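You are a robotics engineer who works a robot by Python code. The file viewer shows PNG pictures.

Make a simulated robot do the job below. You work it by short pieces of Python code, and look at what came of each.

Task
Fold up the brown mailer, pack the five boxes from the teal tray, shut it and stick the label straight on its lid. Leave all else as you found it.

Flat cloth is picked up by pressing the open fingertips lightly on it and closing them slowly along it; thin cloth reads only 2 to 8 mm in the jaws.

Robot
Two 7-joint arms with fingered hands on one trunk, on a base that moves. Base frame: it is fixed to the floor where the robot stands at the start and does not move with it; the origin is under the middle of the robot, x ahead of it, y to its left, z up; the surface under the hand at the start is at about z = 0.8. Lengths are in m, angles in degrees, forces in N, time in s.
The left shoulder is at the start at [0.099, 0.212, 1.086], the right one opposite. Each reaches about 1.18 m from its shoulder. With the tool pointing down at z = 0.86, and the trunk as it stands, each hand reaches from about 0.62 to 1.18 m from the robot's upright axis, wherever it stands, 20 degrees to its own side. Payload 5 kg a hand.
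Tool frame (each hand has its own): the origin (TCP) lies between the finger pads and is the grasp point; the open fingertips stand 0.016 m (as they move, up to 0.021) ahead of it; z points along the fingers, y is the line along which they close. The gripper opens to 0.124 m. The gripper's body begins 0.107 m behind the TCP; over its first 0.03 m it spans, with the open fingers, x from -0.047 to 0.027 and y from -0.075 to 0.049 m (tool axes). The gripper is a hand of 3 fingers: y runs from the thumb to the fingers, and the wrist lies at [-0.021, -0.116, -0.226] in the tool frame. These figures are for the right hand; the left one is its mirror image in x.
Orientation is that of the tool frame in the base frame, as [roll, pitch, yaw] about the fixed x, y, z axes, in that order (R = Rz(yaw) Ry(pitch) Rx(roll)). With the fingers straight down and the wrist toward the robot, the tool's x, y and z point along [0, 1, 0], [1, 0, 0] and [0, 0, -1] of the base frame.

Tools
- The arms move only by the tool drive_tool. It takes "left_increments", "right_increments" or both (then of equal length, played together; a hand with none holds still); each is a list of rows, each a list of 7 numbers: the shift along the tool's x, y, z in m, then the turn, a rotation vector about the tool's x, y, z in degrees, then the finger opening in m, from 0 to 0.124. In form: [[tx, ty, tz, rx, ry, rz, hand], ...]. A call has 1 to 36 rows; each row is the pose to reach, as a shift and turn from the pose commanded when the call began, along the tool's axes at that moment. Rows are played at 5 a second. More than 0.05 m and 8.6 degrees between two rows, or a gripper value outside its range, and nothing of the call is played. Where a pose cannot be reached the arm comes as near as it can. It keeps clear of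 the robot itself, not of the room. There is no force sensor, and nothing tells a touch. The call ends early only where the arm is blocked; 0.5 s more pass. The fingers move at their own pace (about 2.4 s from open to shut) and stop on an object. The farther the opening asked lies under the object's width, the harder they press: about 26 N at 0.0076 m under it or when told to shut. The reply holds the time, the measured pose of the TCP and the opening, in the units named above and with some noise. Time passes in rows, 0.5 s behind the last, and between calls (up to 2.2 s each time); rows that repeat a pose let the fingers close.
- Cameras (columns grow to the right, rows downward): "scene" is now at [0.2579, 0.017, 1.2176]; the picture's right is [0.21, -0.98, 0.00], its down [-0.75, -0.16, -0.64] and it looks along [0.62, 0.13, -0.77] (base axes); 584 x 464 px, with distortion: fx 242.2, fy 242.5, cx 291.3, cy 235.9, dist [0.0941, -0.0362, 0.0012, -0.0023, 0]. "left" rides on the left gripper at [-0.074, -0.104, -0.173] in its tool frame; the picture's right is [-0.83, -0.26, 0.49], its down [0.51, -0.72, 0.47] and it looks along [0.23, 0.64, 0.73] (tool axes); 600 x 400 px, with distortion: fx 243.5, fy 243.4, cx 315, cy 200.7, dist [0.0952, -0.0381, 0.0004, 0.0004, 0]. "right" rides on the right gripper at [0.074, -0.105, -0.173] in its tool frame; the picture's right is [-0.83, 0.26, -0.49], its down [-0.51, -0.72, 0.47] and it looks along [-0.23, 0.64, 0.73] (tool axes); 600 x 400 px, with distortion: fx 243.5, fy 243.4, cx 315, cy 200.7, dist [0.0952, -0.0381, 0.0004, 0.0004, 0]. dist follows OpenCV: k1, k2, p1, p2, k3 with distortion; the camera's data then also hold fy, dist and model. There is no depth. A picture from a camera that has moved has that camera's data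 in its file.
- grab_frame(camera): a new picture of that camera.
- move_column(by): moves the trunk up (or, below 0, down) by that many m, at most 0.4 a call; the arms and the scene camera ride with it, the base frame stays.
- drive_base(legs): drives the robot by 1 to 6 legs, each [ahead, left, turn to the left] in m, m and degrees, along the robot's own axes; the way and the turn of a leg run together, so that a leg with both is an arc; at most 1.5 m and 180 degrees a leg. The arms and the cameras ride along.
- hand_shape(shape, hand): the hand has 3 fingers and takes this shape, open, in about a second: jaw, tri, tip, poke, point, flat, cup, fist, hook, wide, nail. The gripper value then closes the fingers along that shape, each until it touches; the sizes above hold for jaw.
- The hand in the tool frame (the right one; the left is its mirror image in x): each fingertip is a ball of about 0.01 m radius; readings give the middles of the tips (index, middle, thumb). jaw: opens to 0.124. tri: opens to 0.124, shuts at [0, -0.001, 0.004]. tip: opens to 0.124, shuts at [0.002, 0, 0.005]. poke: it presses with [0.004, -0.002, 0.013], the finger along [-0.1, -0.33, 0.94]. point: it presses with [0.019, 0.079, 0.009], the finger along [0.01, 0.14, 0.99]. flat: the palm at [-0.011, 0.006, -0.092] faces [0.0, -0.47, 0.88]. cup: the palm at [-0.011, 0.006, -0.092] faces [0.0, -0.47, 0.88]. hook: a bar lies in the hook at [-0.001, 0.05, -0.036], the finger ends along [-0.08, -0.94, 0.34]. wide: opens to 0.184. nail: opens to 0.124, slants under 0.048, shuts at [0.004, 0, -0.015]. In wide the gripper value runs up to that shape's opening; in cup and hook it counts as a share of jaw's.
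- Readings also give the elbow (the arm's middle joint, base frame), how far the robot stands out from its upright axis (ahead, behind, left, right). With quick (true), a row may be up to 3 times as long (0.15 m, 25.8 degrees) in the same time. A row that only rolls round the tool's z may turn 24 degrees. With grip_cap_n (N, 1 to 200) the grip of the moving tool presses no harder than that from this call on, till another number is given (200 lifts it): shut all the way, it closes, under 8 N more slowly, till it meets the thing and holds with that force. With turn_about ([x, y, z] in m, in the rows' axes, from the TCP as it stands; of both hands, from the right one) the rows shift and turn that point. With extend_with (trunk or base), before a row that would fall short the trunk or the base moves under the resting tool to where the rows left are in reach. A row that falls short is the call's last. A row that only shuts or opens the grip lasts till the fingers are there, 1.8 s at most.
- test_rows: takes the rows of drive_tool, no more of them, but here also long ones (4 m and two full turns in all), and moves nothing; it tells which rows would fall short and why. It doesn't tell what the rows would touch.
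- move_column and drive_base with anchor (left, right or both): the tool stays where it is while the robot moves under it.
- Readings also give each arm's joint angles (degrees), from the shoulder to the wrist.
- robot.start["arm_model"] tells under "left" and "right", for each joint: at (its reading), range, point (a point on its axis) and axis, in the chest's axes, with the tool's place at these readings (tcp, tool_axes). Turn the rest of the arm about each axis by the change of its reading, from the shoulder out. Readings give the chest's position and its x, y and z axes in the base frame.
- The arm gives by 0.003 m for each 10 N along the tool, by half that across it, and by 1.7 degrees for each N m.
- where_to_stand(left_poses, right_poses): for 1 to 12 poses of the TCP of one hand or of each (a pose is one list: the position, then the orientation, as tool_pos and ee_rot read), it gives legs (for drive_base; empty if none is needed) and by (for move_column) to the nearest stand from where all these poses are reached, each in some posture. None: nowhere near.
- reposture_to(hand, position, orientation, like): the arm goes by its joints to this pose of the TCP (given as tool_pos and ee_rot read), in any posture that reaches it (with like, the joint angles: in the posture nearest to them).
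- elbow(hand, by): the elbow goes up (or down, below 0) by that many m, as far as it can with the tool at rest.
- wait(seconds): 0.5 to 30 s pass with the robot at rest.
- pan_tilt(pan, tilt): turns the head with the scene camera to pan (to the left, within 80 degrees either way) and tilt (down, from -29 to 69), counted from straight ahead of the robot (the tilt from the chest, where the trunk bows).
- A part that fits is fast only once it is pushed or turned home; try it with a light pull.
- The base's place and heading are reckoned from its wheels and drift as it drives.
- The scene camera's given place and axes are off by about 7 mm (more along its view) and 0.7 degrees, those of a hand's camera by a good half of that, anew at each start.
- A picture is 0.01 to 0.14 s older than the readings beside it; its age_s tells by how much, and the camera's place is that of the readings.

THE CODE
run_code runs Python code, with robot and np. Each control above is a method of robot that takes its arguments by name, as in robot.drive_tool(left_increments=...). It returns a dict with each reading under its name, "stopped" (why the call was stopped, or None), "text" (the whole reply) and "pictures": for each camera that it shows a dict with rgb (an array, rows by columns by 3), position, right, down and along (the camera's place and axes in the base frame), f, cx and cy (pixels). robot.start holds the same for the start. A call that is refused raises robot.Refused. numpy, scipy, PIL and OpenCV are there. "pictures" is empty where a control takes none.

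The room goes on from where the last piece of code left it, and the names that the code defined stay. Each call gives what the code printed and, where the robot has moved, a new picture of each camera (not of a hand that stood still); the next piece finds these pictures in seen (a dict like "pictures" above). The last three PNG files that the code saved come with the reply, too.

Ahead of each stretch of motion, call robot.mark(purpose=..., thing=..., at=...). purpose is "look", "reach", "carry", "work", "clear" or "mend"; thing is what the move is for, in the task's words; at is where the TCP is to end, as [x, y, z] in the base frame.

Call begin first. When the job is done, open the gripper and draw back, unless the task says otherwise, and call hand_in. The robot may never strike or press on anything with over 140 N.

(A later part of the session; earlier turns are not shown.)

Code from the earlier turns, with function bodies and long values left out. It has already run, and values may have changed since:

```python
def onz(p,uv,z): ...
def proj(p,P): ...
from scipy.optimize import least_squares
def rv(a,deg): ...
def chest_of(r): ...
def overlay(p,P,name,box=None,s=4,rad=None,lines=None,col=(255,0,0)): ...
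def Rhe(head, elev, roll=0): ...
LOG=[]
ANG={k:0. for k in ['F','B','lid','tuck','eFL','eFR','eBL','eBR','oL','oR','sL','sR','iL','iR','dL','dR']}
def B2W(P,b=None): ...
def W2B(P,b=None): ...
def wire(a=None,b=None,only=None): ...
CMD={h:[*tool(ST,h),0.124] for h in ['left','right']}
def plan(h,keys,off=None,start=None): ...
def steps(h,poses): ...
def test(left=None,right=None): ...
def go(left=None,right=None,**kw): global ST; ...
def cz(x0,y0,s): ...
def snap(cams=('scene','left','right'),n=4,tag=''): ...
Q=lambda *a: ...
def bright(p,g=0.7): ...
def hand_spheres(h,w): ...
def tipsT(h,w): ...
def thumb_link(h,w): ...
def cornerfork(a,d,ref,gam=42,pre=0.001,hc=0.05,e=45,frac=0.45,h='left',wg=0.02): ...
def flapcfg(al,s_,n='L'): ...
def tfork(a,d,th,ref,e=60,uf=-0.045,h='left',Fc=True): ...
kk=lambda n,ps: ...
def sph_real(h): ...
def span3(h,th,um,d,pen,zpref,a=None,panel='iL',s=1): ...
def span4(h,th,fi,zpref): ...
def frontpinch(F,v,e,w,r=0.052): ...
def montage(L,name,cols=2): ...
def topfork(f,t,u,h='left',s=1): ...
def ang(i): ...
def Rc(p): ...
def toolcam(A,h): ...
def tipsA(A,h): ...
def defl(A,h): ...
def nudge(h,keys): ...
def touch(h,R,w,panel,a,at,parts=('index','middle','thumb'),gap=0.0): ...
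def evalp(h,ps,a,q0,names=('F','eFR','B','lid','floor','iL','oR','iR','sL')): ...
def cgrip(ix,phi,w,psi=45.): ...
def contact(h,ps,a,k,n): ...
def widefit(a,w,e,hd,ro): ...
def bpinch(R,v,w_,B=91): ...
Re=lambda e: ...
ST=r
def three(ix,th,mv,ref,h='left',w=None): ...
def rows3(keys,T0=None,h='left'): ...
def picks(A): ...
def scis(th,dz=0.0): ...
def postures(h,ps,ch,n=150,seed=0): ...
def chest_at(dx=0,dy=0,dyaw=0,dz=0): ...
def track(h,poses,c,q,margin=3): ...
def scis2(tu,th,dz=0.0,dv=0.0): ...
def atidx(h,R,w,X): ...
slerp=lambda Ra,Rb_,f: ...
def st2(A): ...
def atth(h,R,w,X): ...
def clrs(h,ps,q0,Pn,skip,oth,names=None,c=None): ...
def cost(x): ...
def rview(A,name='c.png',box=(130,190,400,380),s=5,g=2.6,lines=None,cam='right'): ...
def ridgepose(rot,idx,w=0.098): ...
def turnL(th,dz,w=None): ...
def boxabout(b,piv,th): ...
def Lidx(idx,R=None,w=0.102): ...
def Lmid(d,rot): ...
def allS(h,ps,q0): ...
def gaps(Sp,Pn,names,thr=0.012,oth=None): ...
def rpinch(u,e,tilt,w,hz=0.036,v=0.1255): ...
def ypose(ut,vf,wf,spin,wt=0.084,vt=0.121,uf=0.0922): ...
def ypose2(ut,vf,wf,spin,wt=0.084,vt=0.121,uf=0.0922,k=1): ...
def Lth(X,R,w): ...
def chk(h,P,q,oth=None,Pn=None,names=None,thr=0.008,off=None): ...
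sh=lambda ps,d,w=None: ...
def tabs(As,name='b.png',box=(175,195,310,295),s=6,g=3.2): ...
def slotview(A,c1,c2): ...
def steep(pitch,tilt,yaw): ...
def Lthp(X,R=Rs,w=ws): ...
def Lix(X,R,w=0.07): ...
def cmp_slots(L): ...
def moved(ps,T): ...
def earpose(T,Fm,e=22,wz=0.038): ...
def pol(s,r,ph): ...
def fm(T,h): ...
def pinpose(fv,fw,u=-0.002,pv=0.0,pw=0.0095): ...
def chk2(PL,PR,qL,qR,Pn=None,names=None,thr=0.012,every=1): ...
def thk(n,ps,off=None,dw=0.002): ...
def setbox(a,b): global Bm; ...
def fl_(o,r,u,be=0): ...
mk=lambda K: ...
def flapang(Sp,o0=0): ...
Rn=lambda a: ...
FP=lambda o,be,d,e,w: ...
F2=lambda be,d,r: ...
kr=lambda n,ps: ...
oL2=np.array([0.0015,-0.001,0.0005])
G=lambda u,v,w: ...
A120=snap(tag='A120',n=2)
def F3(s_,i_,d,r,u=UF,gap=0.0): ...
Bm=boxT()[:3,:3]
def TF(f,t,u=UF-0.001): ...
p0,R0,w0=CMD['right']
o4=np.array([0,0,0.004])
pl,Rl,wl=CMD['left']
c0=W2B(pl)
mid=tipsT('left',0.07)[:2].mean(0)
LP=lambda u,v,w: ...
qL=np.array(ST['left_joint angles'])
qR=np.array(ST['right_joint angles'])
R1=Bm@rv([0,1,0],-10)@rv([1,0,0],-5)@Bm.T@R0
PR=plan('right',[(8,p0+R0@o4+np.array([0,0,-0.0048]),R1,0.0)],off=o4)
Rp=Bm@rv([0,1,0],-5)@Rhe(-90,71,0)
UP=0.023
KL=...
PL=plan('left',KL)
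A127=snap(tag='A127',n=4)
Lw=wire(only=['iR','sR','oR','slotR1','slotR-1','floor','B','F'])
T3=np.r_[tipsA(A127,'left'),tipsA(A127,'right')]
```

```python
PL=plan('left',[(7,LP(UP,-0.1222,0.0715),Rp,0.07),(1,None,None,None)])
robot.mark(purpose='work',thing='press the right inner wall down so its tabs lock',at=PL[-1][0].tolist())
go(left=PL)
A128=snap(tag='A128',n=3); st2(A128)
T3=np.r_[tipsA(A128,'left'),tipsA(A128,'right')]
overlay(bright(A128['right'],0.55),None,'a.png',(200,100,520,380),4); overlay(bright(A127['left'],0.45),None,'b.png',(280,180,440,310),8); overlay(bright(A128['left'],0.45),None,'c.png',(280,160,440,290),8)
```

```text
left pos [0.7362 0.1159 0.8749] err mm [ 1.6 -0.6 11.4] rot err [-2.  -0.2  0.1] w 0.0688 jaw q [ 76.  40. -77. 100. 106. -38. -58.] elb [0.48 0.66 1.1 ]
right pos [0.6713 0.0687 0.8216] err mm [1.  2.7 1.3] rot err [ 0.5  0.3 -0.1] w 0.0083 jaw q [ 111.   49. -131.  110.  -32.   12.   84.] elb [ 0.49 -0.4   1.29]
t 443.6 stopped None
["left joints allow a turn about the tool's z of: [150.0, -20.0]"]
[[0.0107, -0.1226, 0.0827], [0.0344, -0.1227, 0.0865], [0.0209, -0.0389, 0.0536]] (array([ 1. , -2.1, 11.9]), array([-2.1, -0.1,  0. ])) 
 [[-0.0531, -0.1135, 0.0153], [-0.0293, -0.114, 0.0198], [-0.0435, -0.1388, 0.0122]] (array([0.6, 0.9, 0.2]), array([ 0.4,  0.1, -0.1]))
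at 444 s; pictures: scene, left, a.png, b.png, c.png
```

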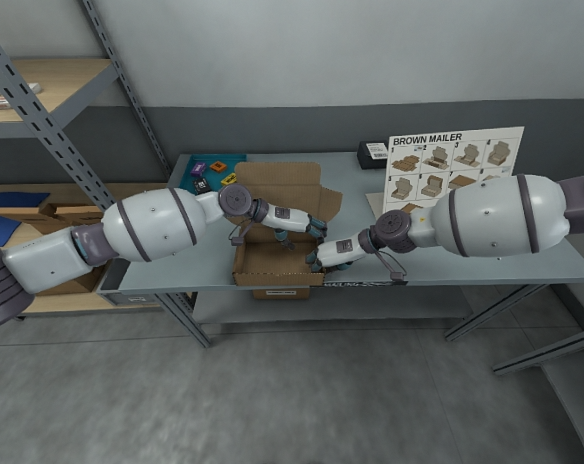

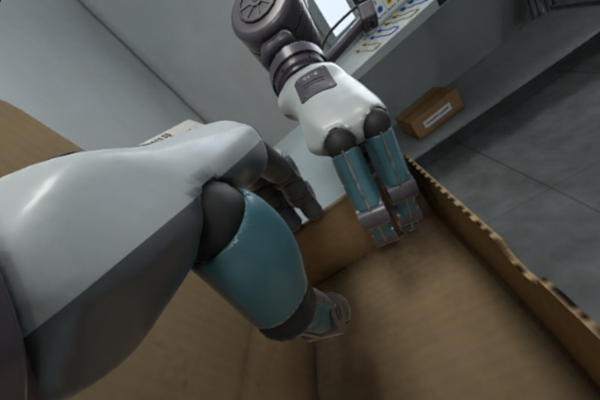

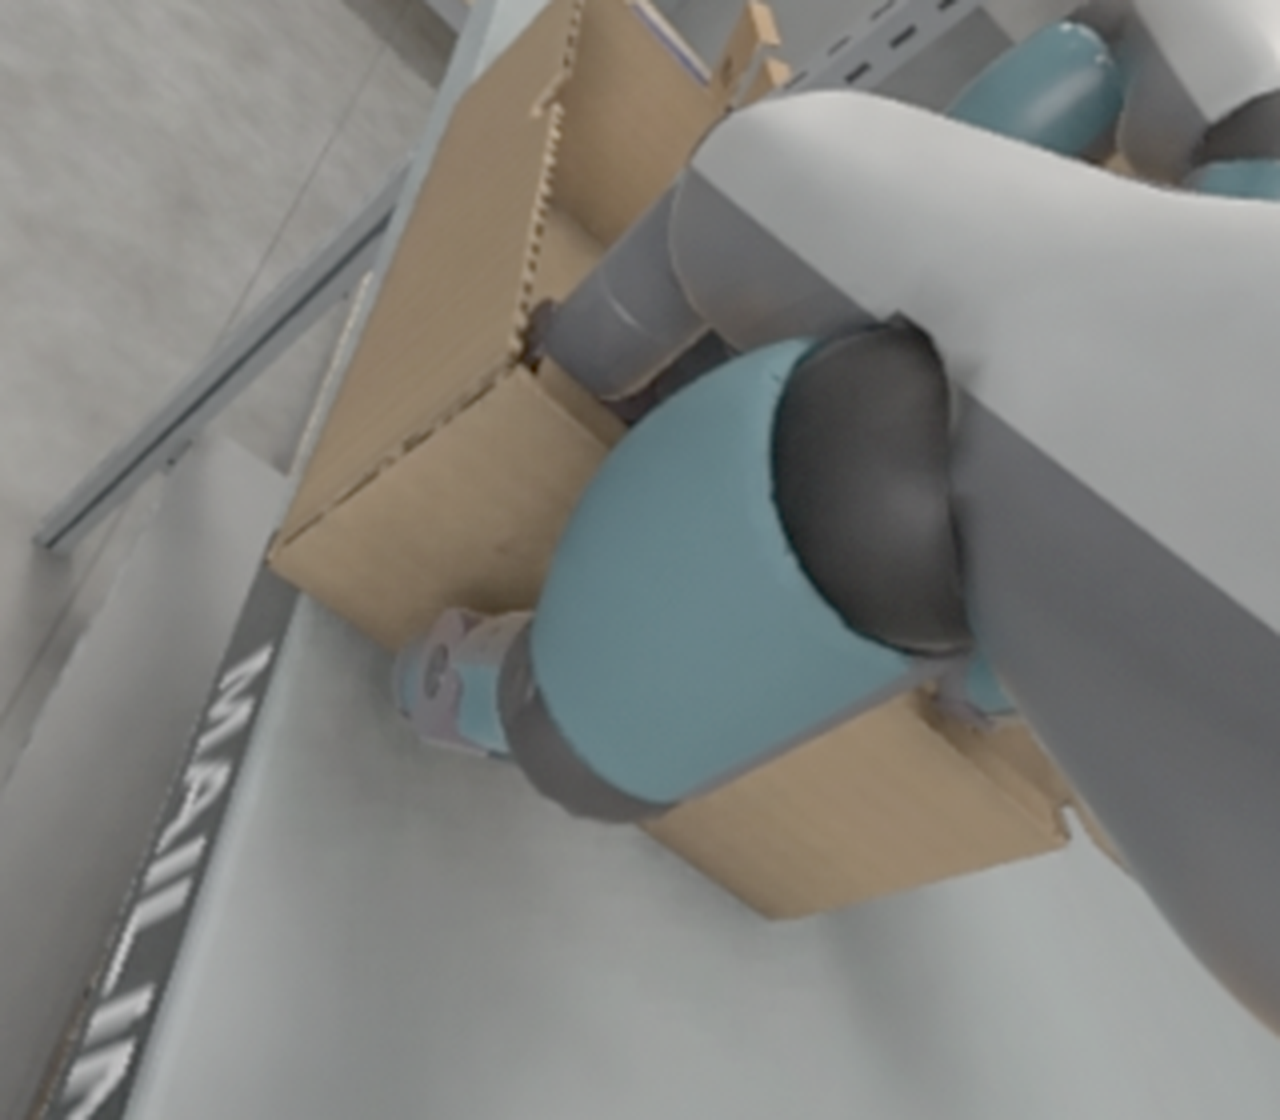

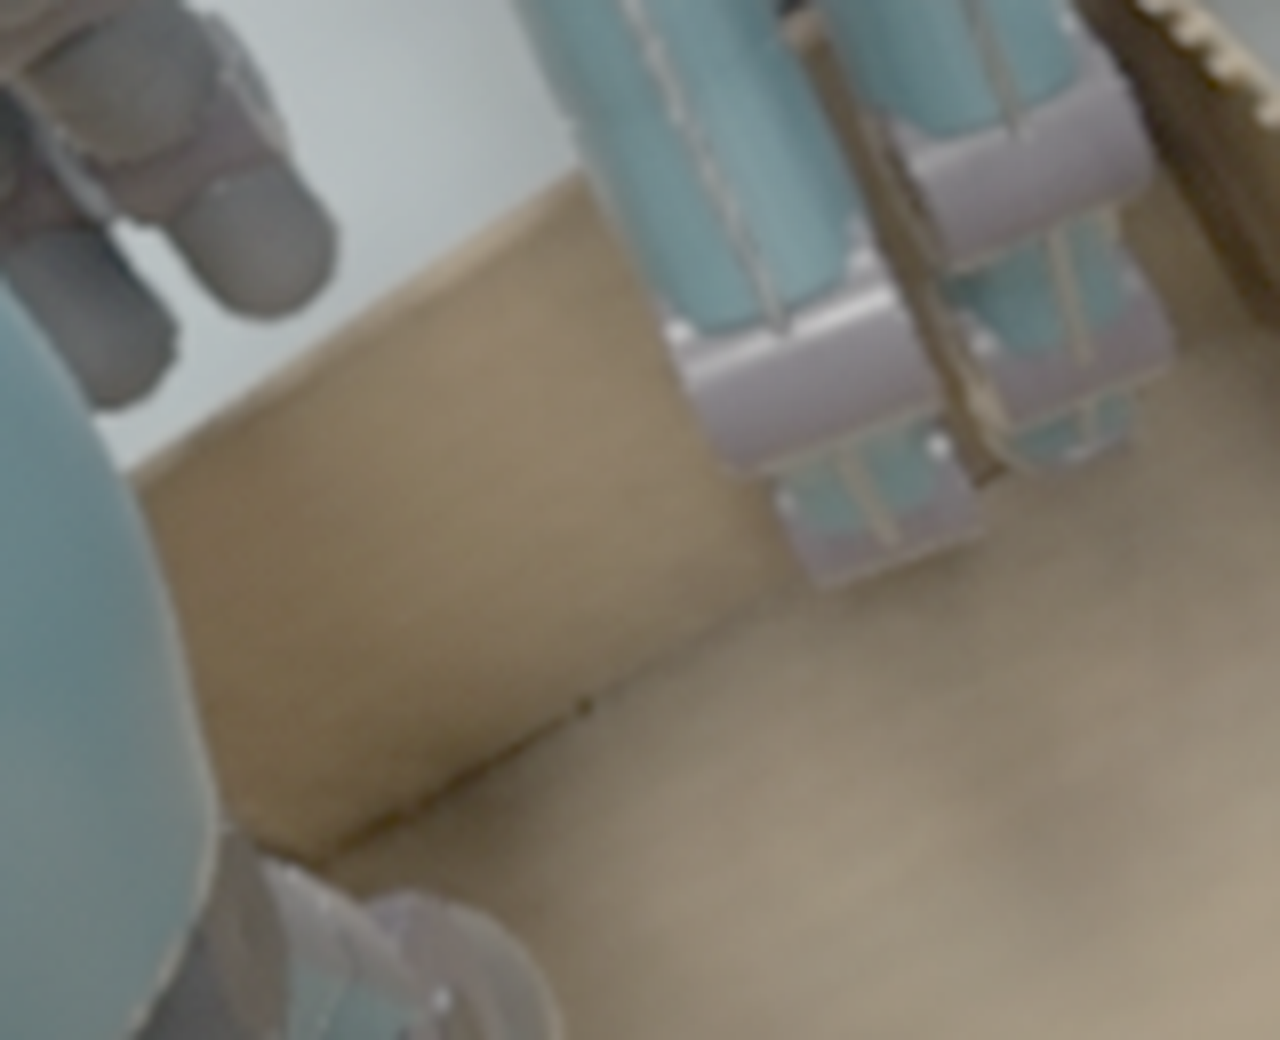

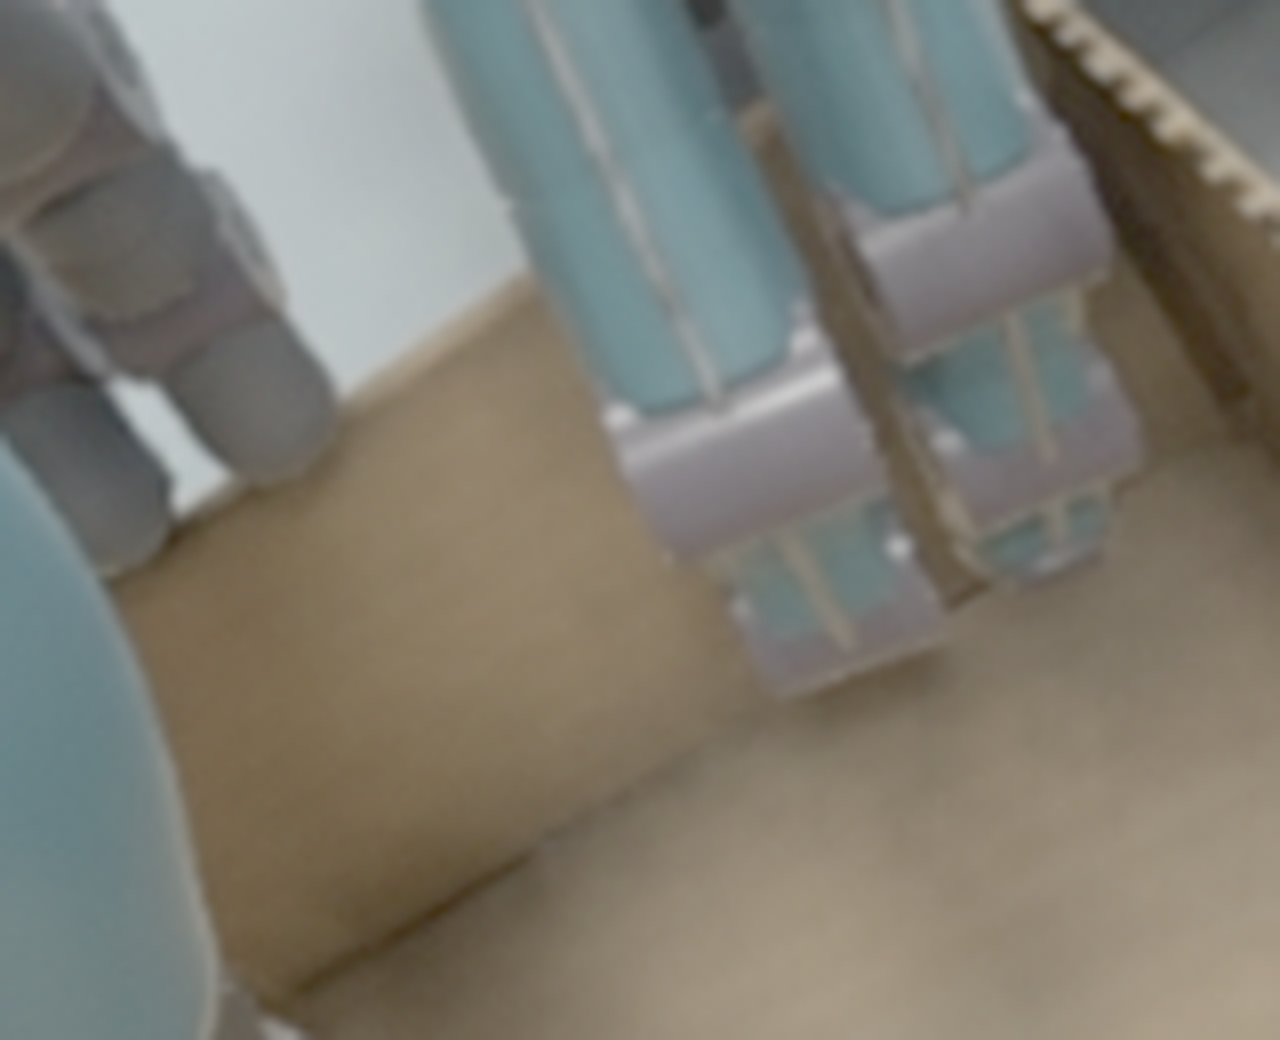

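```python
p0,R0,w0=CMD['right']
PR=plan('right',[(4,p0+np.array([0,0.001,0.004]),R0,0.034),(5,None,None,None)])
PL=plan('left',[(3,None,None,None),(6,LP(UP-0.004,-0.112,0.112),Rp,0.07)])
robot.mark(purpose='clear',thing='right side wall of the brown mailer: let go and check the lock',at=PL[-1][0].tolist())
go(PL,PR,grip_cap_n=26)
A129=snap(tag='A129',n=4); st2(A129)
overlay(bright(A129['right'],0.55),None,'a.png',(200,100,520,380),4); overlay(bright(A129['scene'],0.6),None,'b.png',(220,150,380,300),8); overlay(bright(A129['left'],0.45),None,'c.png',(280,180,440,310),8)
```

```text
left pos [0.7326 0.1257 0.9054] err mm [ 2.  -1.   1.4] rot err [-0.2  0.2  0.1] w 0.0687 jaw q [ 80.  42. -78. 103. 104. -40. -53.] elb [0.48 0.67 1.12]
right pos [0.6712 0.0689 0.8254] err mm [0.9 1.9 1.1] rot err [ 0.5  0.2 -0.1] w 0.032 jaw q [ 112.   49. -131.  111.  -32.   12.   84.] elb [ 0.49 -0.4   1.3 ]
t 447.2 stopped None
["left joints allow a turn about the tool's z of: [150.0, -20.0]", "right joints allow a turn about the tool's z of: [180.0, -110.0]"]
[[0.0069, -0.1112, 0.1124], [0.0312, -0.1111, 0.115], [0.0168, -0.0265, 0.0863]] (array([ 1.1, -0.5,  2.6]), array([-0.1,  0.2,  0.1])) 
 [[-0.0545, -0.0996, 0.0216], [-0.0304, -0.0999, 0.0253], [-0.0446, -0.1527, 0.0119]] (array([-0.3,  0.8,  0.4]), array([ 0.6,  0.1, -0.1]))
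at 447 s; pictures: scene, right, left, a.png, b.png, c.png
```

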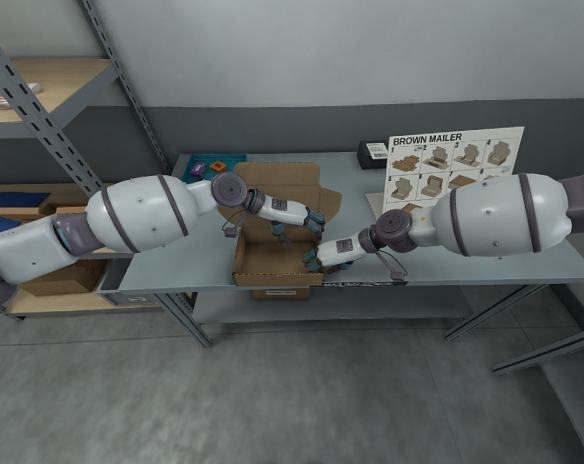

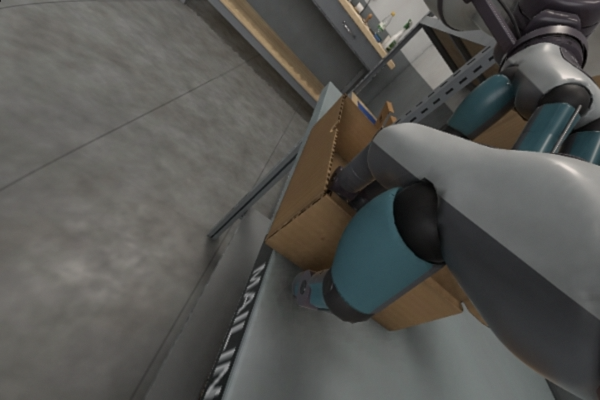

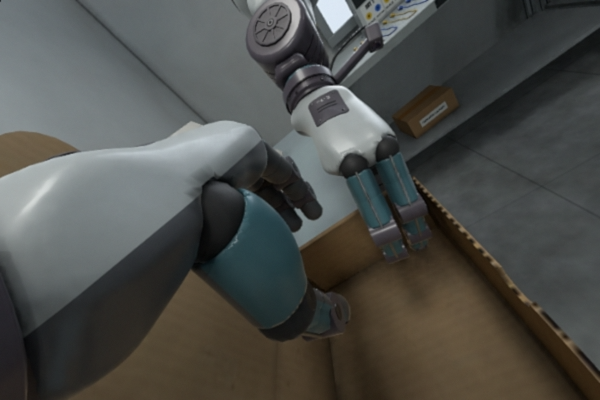

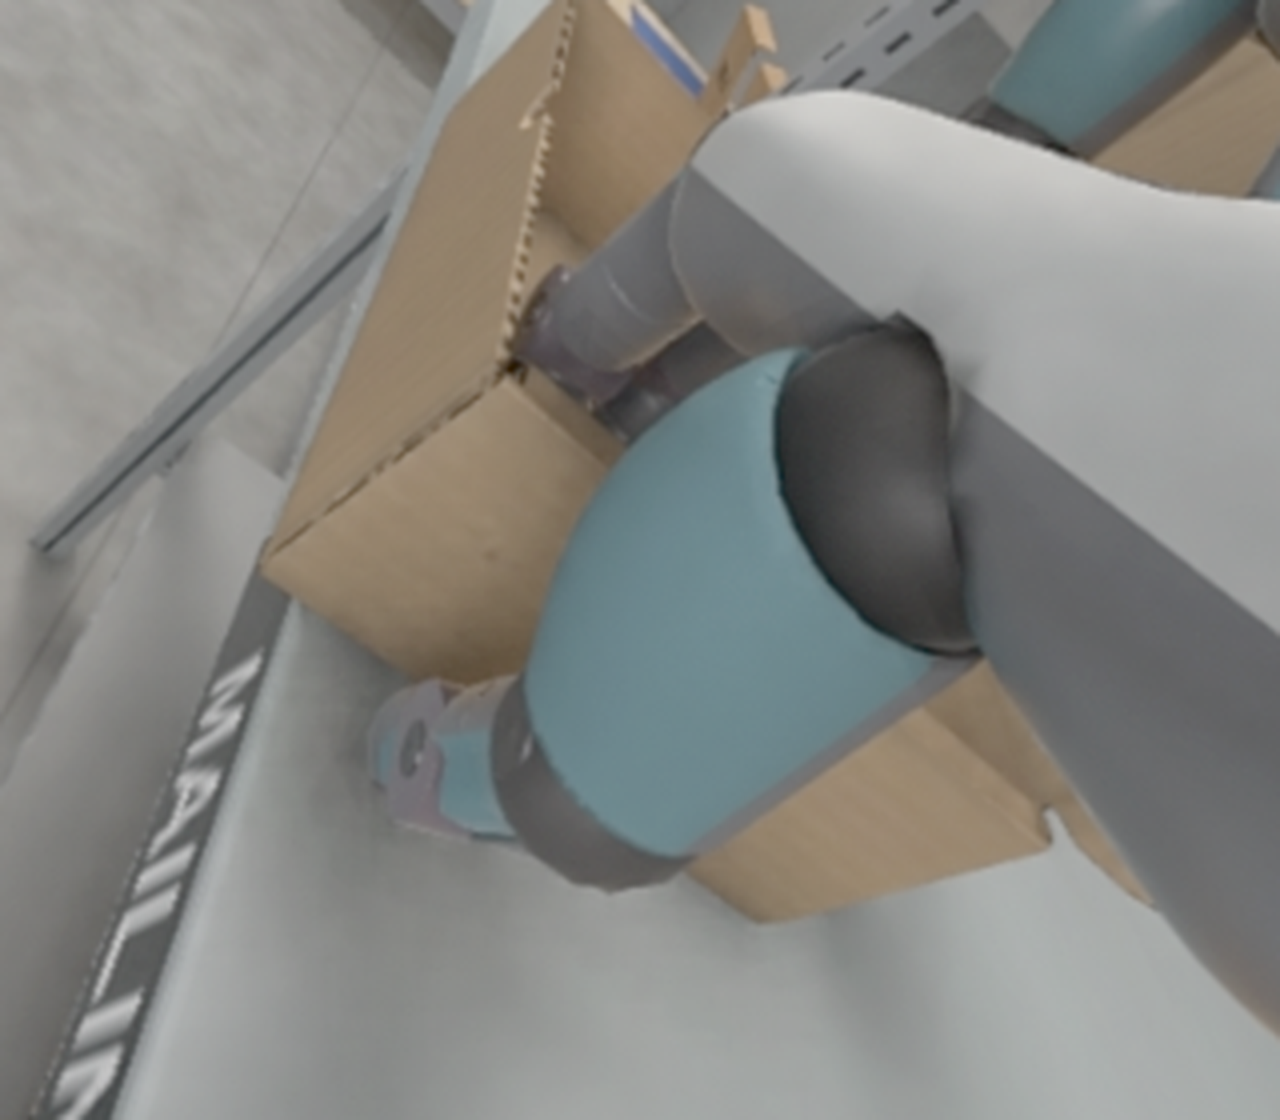

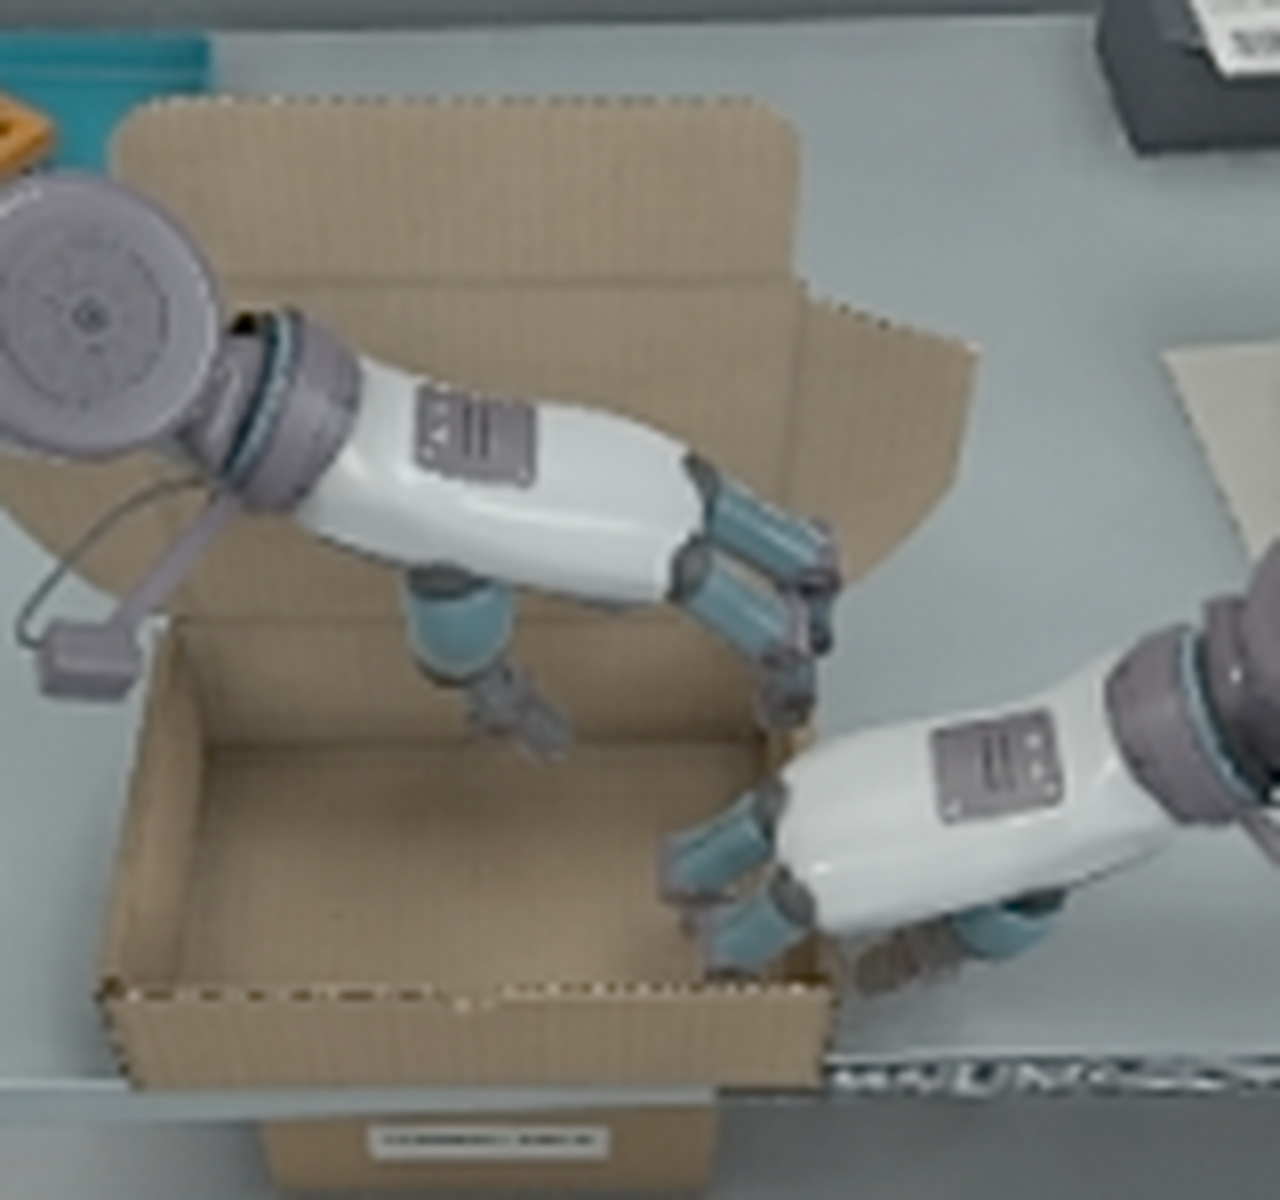

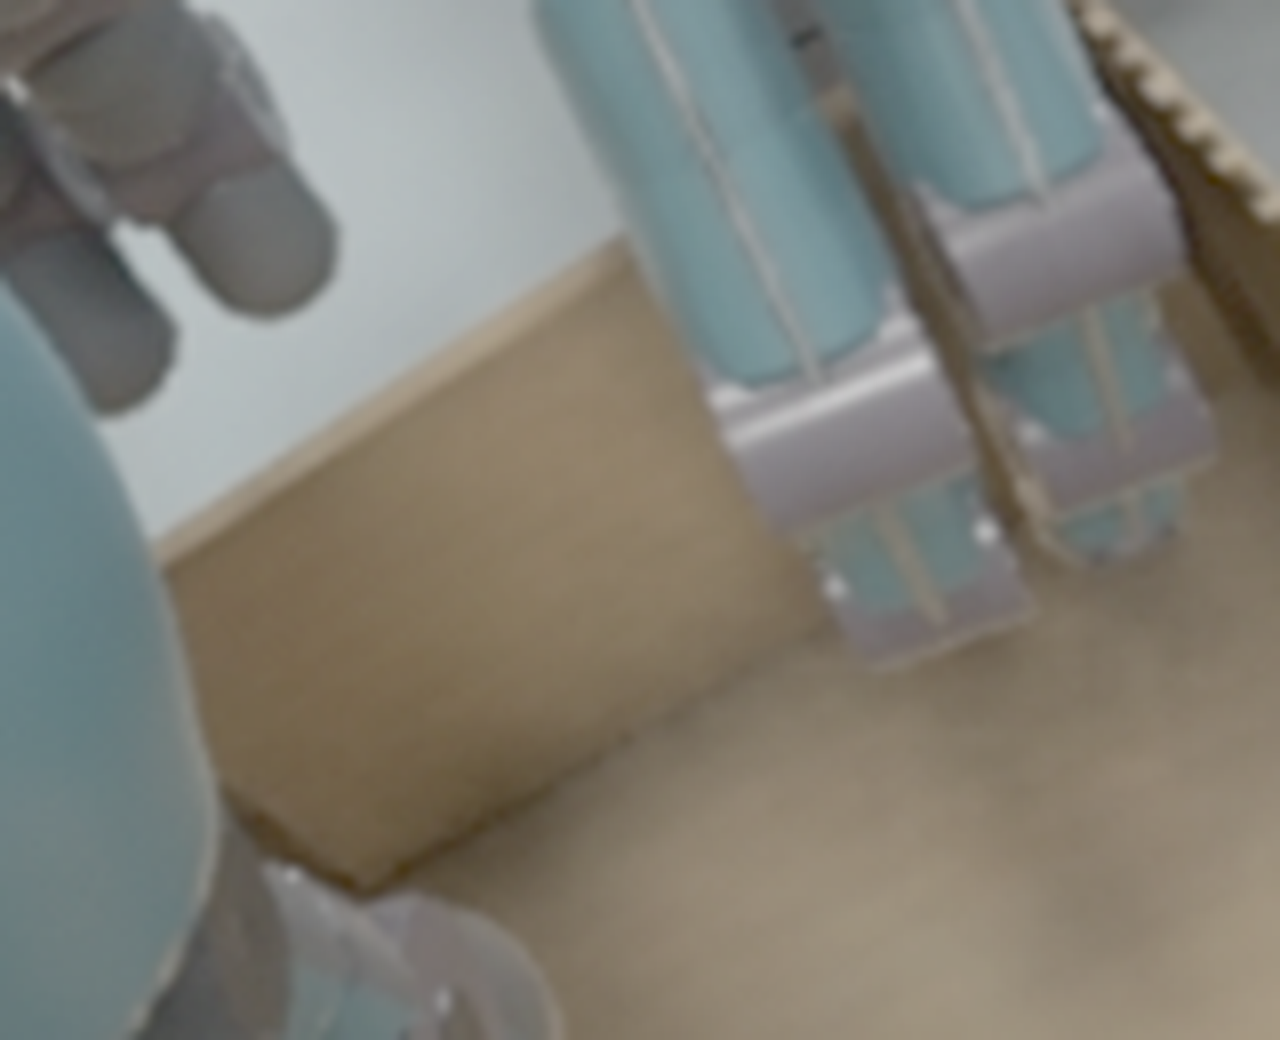

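```python
ANG.update(oR=90,sR=90,iR=90)
Lw=wire(only=['iR','sR','slotR1','slotR-1','floor'])
overlay(bright(A129['left'],0.45),None,'a.png',(280,180,440,310),7,lines=Lw)
C0=np.array([1.13,0.48,0.81]); cand=[]
for i,A in enumerate(LOG):
    for c in ('scene','left','right'):
        if c in A:
            p=A[c]; uv=proj(p,C0)[0]; H,W=p['rgb'].shape[:2]
            if 20<uv[0]<W-20 and 20<uv[1]<H-20:
                x,y=int(uv[0]),int(uv[1]); d=np.linalg.norm(C0-p['position']); r=int(0.13*243/d)
                im=p['rgb'][max(0,y-r):y+r,max(0,x-r):x+r].astype(float); teal=((im[...,0]<0.45*im[...,2])&(im[...,2]>25)).mean(); yel=((im[...,2]<0.45*im[...,1])&(im[...,1]>60)).mean(); red=((im[...,1]<0.5*im[...,0])&(im[...,0]>60)).mean()
                cand.append((round(d,2),i,A['tag'],c,np.round(p['position'],2).tolist(),round(teal,2),round(yel,3),round(red,3)))
cand.sort()
seenp=set()
for c in cand:
    k=(c[3],tuple(np.round(np.array(c[4])/0.04).astype(int)))
    if c[6]>0.01 and c[7]>0.01 and k not in seenp: seenp.add(k); print(c)
```

```text
(np.float64(0.52), 98, 'thumb press 3', 'left', [0.65, 0.44, 1.0], np.float64(0.5), np.float64(0.076), np.float64(0.03))
(np.float64(0.72), 0, 'start', 'left', [0.5, 0.34, 1.14], np.float64(0.31), np.float64(0.049), np.float64(0.015))
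(np.float64(1.04), 22, 'pinch ear', 'scene', [0.32, 0.16, 1.38], np.float64(0.24), np.float64(0.022), np.float64(0.013))
(np.float64(1.07), 0, 'start', 'scene', [0.26, 0.01, 1.22], np.float64(0.39), np.float64(0.038), np.float64(0.011))
(np.float64(1.11), 67, 'trunk up', 'scene', [0.29, 0.16, 1.46], np.float64(0.5), np.float64(0.044), np.float64(0.016))
(np.float64(1.12), 1, 'stand', 'scene', [0.22, 0.16, 1.38], np.float64(0.48), np.float64(0.042), np.float64(0.014))
(np.float64(1.12), 8, 'front163', 'scene', [0.21, 0.16, 1.38], np.float64(0.48), np.float64(0.041), np.float64(0.013))
at 447 s; pictures: a.png
```

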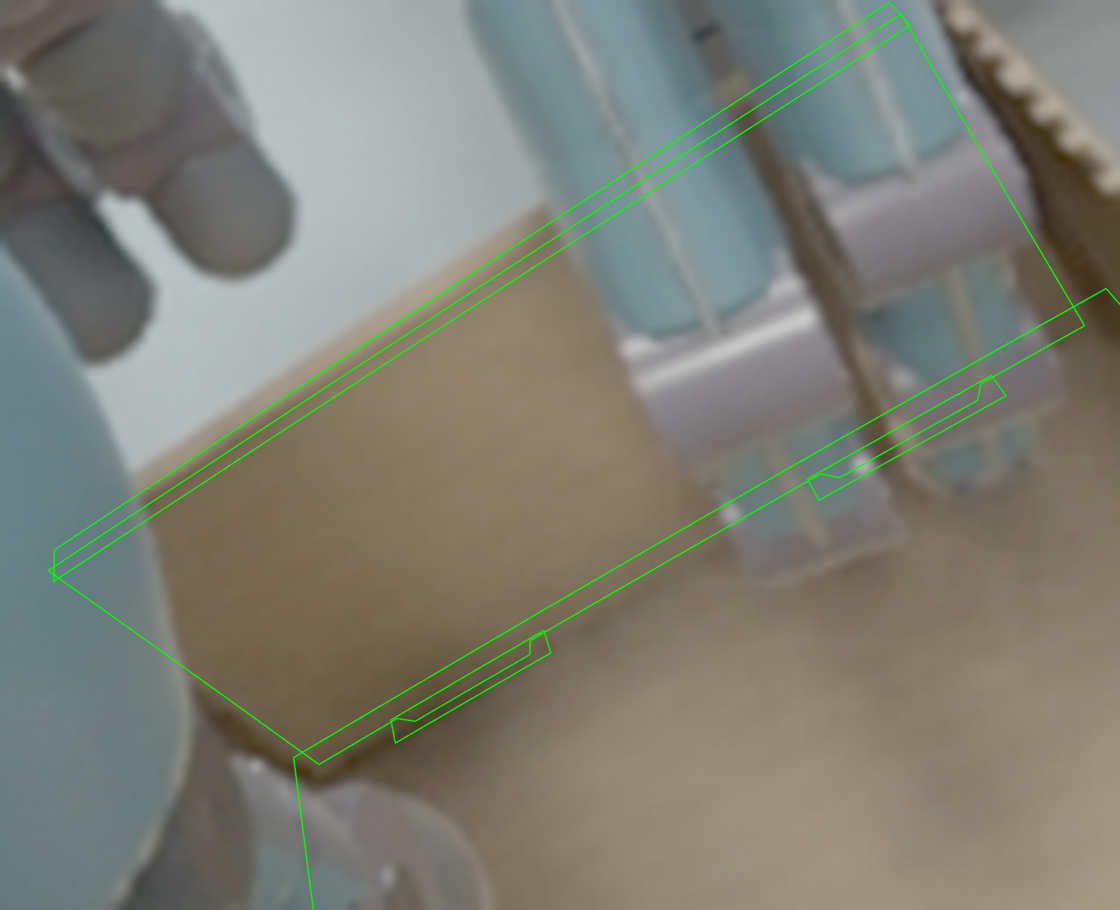

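```python
def around(p,C,rad,name,s=None,g=0.75,lines=None,P=None):
    uv=proj(p,C)[0]; d=np.linalg.norm(C-p['position']); r=int(rad*243/d); x,y=int(uv[0]),int(uv[1]); H,W=p['rgb'].shape[:2]
    box=(max(0,x-r),max(0,y-int(r*0.8)),min(W,x+r),min(H,y+int(r*0.8))); s=s or max(1,int(1400/(box[2]-box[0])))
    overlay(bright(p,g),P,name,box,s,lines=lines); print(name,box,s); return cz(box[0],box[1],s)
pa_=LOG[98]['left']; pb_=LOG[0]['left']; pc_=LOG[67]['scene']
za=around(pa_,C0,0.17,'a.png'); zb=around(pb_,C0,0.17,'b.png'); zc_=around(pc_,C0,0.19,'c.png')
```

```text
a.png (24, 0, 182, 85) 8
b.png (212, 69, 326, 159) 12
c.png (173, 147, 255, 211) 17
at 447 s; pictures: a.png, b.png, c.png
```

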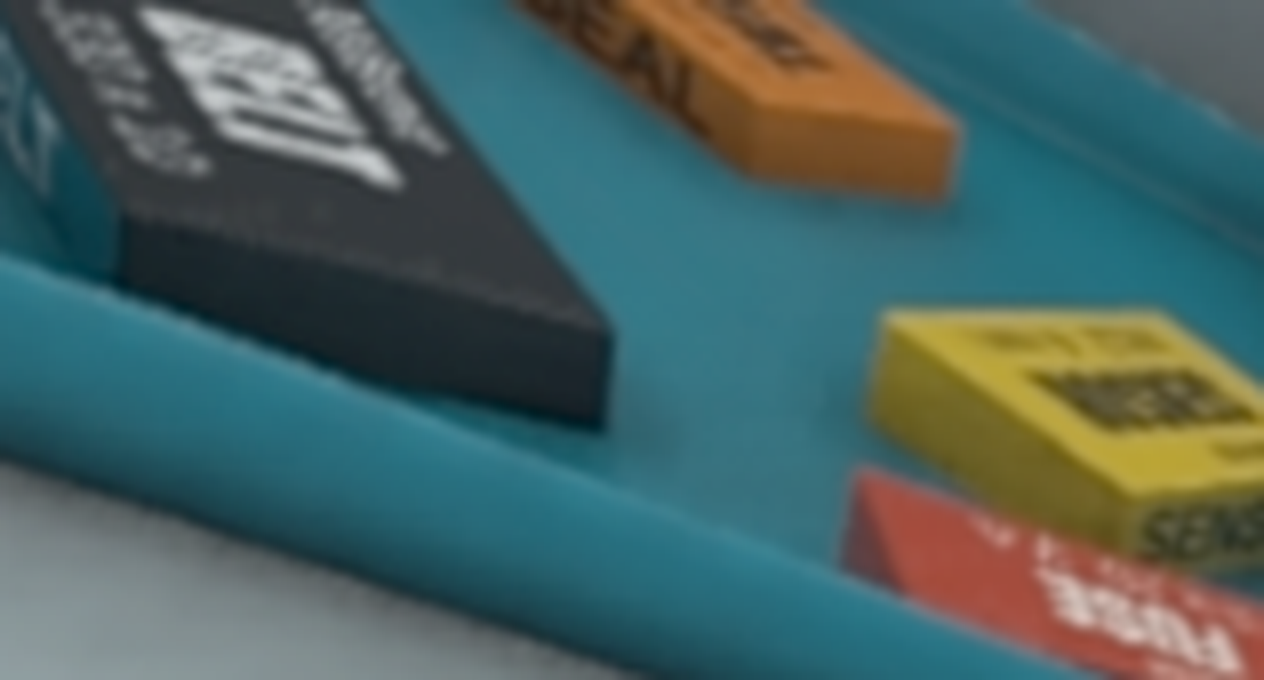

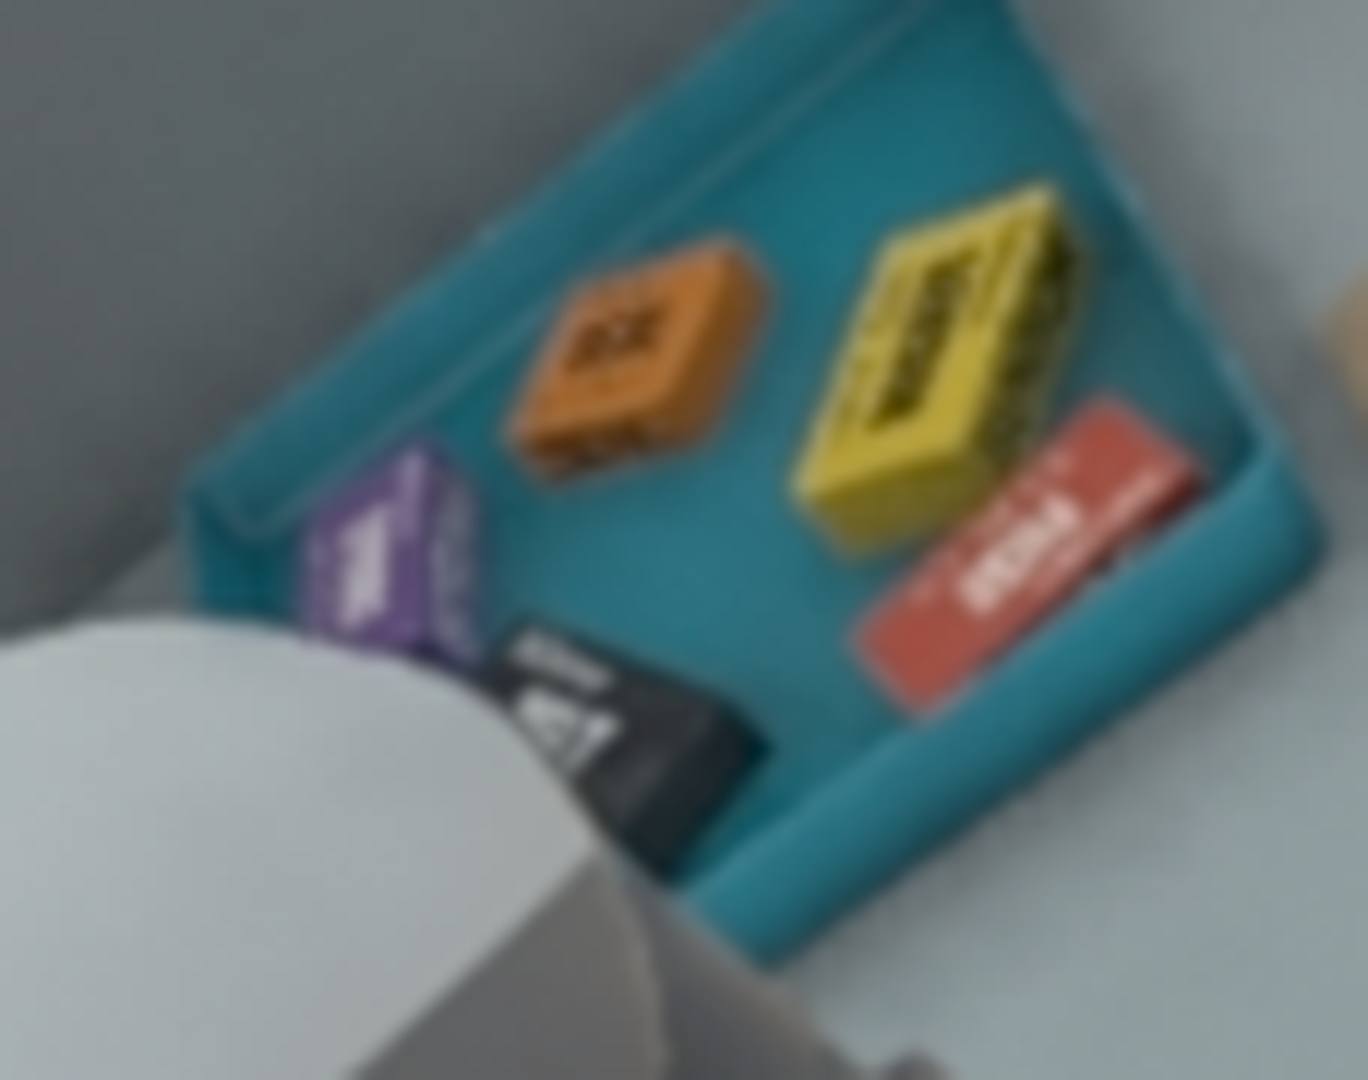

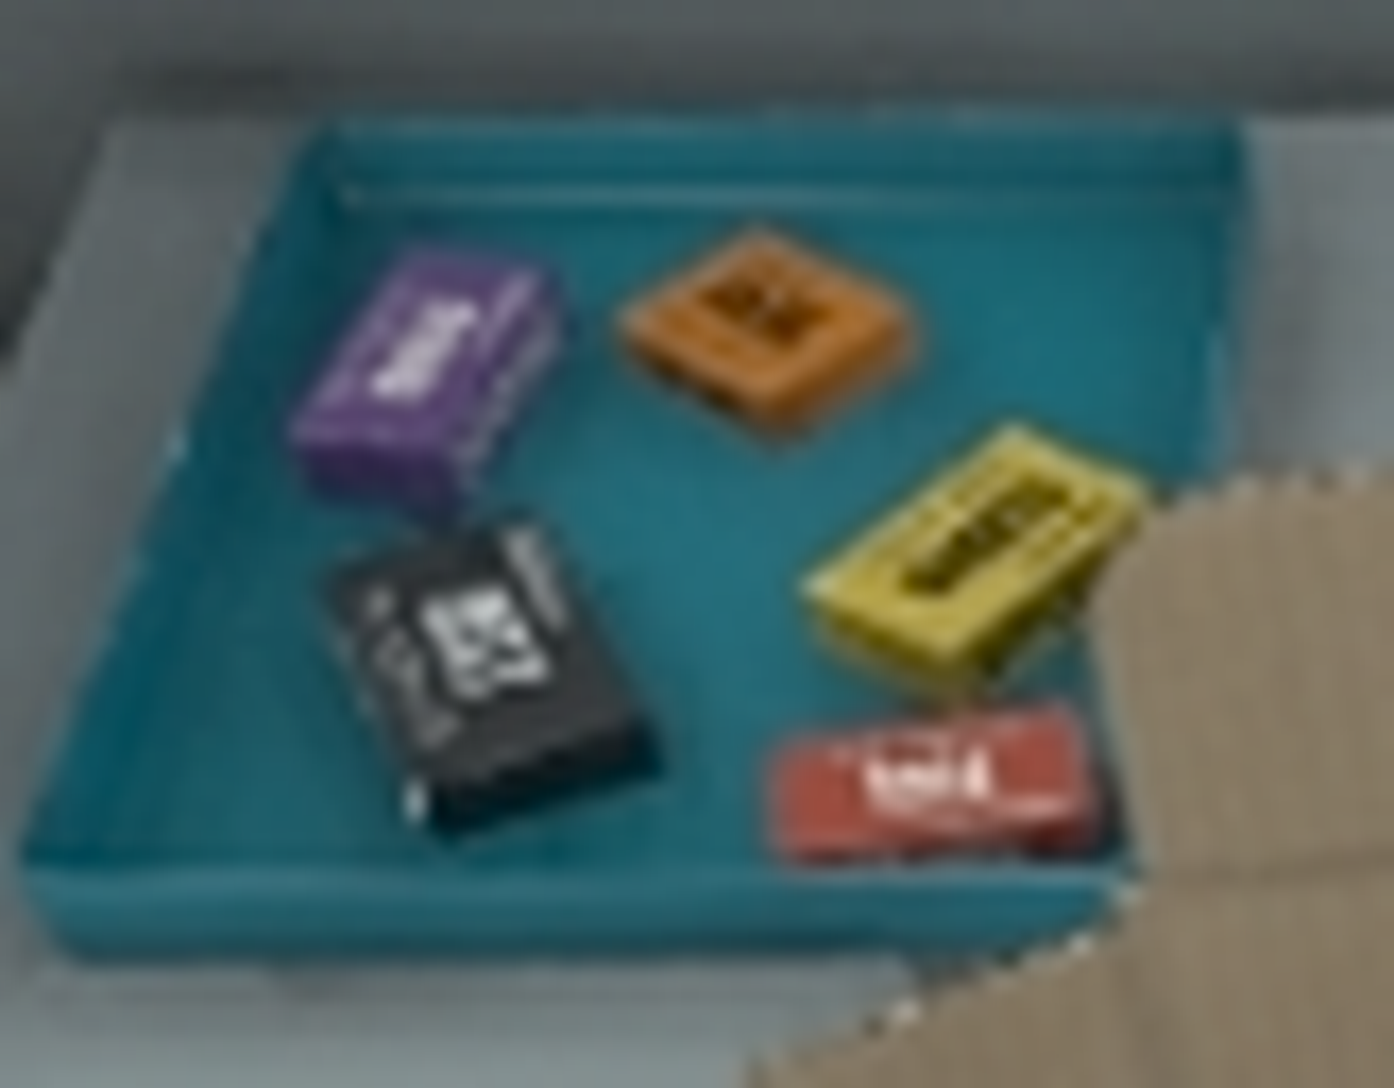

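```python
ZT=0.803
def icorner(x,sx,sy,t,z0=None):
    c,s=np.cos(np.radians(x[2])),np.sin(np.radians(x[2])); a=sx*x[3]/2; b_=sy*x[4]/2
    return np.array([x[0]+c*a-s*b_,x[1]+s*a+c*b_,(ZT if z0 is None else z0)+t*x[5]])
def iwire(x,z0=None):
    o=[(1,1),(1,-1),(-1,-1),(-1,1),(1,1)]
    return [np.array([icorner(x,a,b_,t,z0) for a,b_ in o]) for t in (0,1)]+[np.array([icorner(x,a,b_,0,z0),icorner(x,a,b_,1,z0)]) for a,b_ in o[:4]]
def ifit(obs,x0,z0=None,fixsize=False):
    x0=np.array(x0,float); scl=np.array([1e-3,1e-3,1,1e-3,1e-3,1e-3]); pr=np.array([0.01]*3+[5 if fixsize else 0.02]*3)
    f=lambda d:np.r_[np.concatenate([proj(p,icorner(x0+d*scl,*c,z0))[0]-uv for p,c,uv in obs]),d*pr]
    s=least_squares(f,np.zeros(6),loss='soft_l1'); x=x0+s.x*scl
    print(np.round(x,4).tolist(),'res',np.round(np.linalg.norm(f(s.x)[:-6].reshape(-1,2),axis=1),1)); return x
A_=lambda c,x,y:(pa_,c,za(x,y)); B_=lambda c,x,y:(pb_,c,zb(x,y)); C_=lambda c,x,y:(pc_,c,zc_(x,y))
IO={'black':([C_((1,1,1),322,572),C_((1,-1,1),520,510),C_((-1,-1,1),645,715),C_((-1,1,1),425,790),C_((-1,-1,0),665,770),C_((-1,1,0),450,842),A_((-1,1,1),120,208),A_((-1,-1,1),613,328),A_((-1,-1,0),604,431),B_((1,-1,1),530,618),B_((-1,-1,1),725,690),B_((-1,-1,0),772,748)],(1.07,0.52,20,0.08,0.05,0.02)),
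'yellow':([C_((1,1,1),1012,422),C_((1,-1,1),1150,488),C_((-1,-1,1),950,655),C_((-1,1,1),802,588),C_((-1,-1,0),958,705),A_((-1,1,1),885,313),A_((1,1,1),1160,313),A_((-1,-1,1),1130,498),A_((-1,1,0),868,412),B_((-1,1,1),793,492),B_((1,1,1),888,245),B_((1,-1,1),1050,180),B_((-1,-1,1),955,445),B_((-1,1,0),848,560),B_((1,-1,0),1092,252)],(1.11,0.41,-35,0.08,0.04,0.02)),
'red':([C_((-1,1,1),768,748),C_((1,1,1),1078,700),C_((1,-1,1),1098,822),C_((-1,-1,1),785,860),A_((-1,1,1),857,465),B_((-1,1,1),850,642),B_((1,1,1),1110,392),B_((1,-1,1),1200,468),B_((-1,-1,1),922,722)],(1.03,0.41,-85,0.07,0.04,0.02)),
'orange':([C_((1,-1,1),762,225),C_((1,1,1),615,320),C_((-1,-1,1),920,320),C_((-1,1,1),775,395),C_((-1,1,0),778,445),A_((-1,1,1),757,105),A_((-1,-1,1),962,122),A_((-1,1,0),748,178),A_((-1,-1,0),950,200),B_((1,1,1),503,438),B_((1,-1,1),572,292),B_((-1,-1,1),735,232),B_((-1,1,1),665,385),B_((-1,1,0),705,445),B_((1,1,0),548,490),B_((-1,-1,0),778,295)],(1.2,0.48,45,0.05,0.05,0.02)),
'purple':([C_((1,1,1),412,245),C_((1,-1,1),552,262),C_((-1,-1,1),435,452),C_((-1,1,1),288,435),C_((-1,-1,0),455,510),C_((1,-1,0),575,325),B_((1,-1,1),422,435),B_((1,1,1),305,522),B_((-1,-1,1),422,620),B_((-1,-1,0),482,668)],(1.18,0.56,-10,0.08,0.04,0.02))}
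IT={k:ifit(*v) for k,v in IO.items()}
Li=sum([iwire(x) for x in IT.values()],[])
around(pa_,C0,0.17,'a.png',lines=Li); around(pb_,C0,0.17,'b.png',lines=Li); around(A120['scene'],C0,0.19,'c.png',lines=Li)
for nm,uv in (('FLtop',(22,855)),('BLtop',(322,120)),('BRtop',(1245,120))): print(nm,onz(pc_,zc_(*uv),0.832))
print(onz(pb_,zb(1268,430),0.832),onz(pb_,zb(1328,545),0.80),onz(pb_,zb(770,968),0.80),onz(pb_,zb(185,485),0.832),onz(pc_,zc_(70,962),0.80))
```

```text
[1.0818, 0.5212, 29.0363, 0.0943, 0.0539, 0.0157] res [0.4 1.1 1.3 0.8 1.1 0.7 0.2 0.7 1.2 0.2 1.7 1.4]
[1.1208, 0.407, -30.9561, 0.0779, 0.0416, 0.0179] res [1.1 0.6 0.5 1.4 1.2 0.3 1.7 2.6 0.3 1.8 1.3 0.6 1.2 1.2 0.4]
[1.0283, 0.4069, -76.732, 0.0697, 0.038, 0.0191] res [0.8 0.8 0.2 0.3 1.9 0.9 0.9 0.2 1. ]
[1.2152, 0.478, 52.0775, 0.0612, 0.0486, 0.0157] res [0.5 0.2 0.3 0.9 1.4 2.7 0.7 1.2 0.7 0.2 0.4 1.8 1.4 1.4 0.3 1.3]
[1.1988, 0.561, -7.3442, 0.0786, 0.0392, 0.0188] res [0.4 0.1 0.8 0.3 0.9 0.1 0.2 0.4 0.4 1.2]
a.png (24, 0, 182, 85) 8
b.png (212, 69, 326, 159) 12
c.png (173, 147, 255, 211) 17
FLtop [0.9939 0.5985 0.832 ]
BLtop [1.2824 0.6033 0.832 ]
BRtop [1.2858 0.3615 0.832 ]
[0.9975 0.3537 0.832 ] [1.0051 0.3557 0.8   ] [0.9965 0.4941 0.8   ] [1.2735 0.603  0.832 ] [0.9939 0.6001 0.8   ]
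at 447 s; pictures: a.png, b.png, c.png
```

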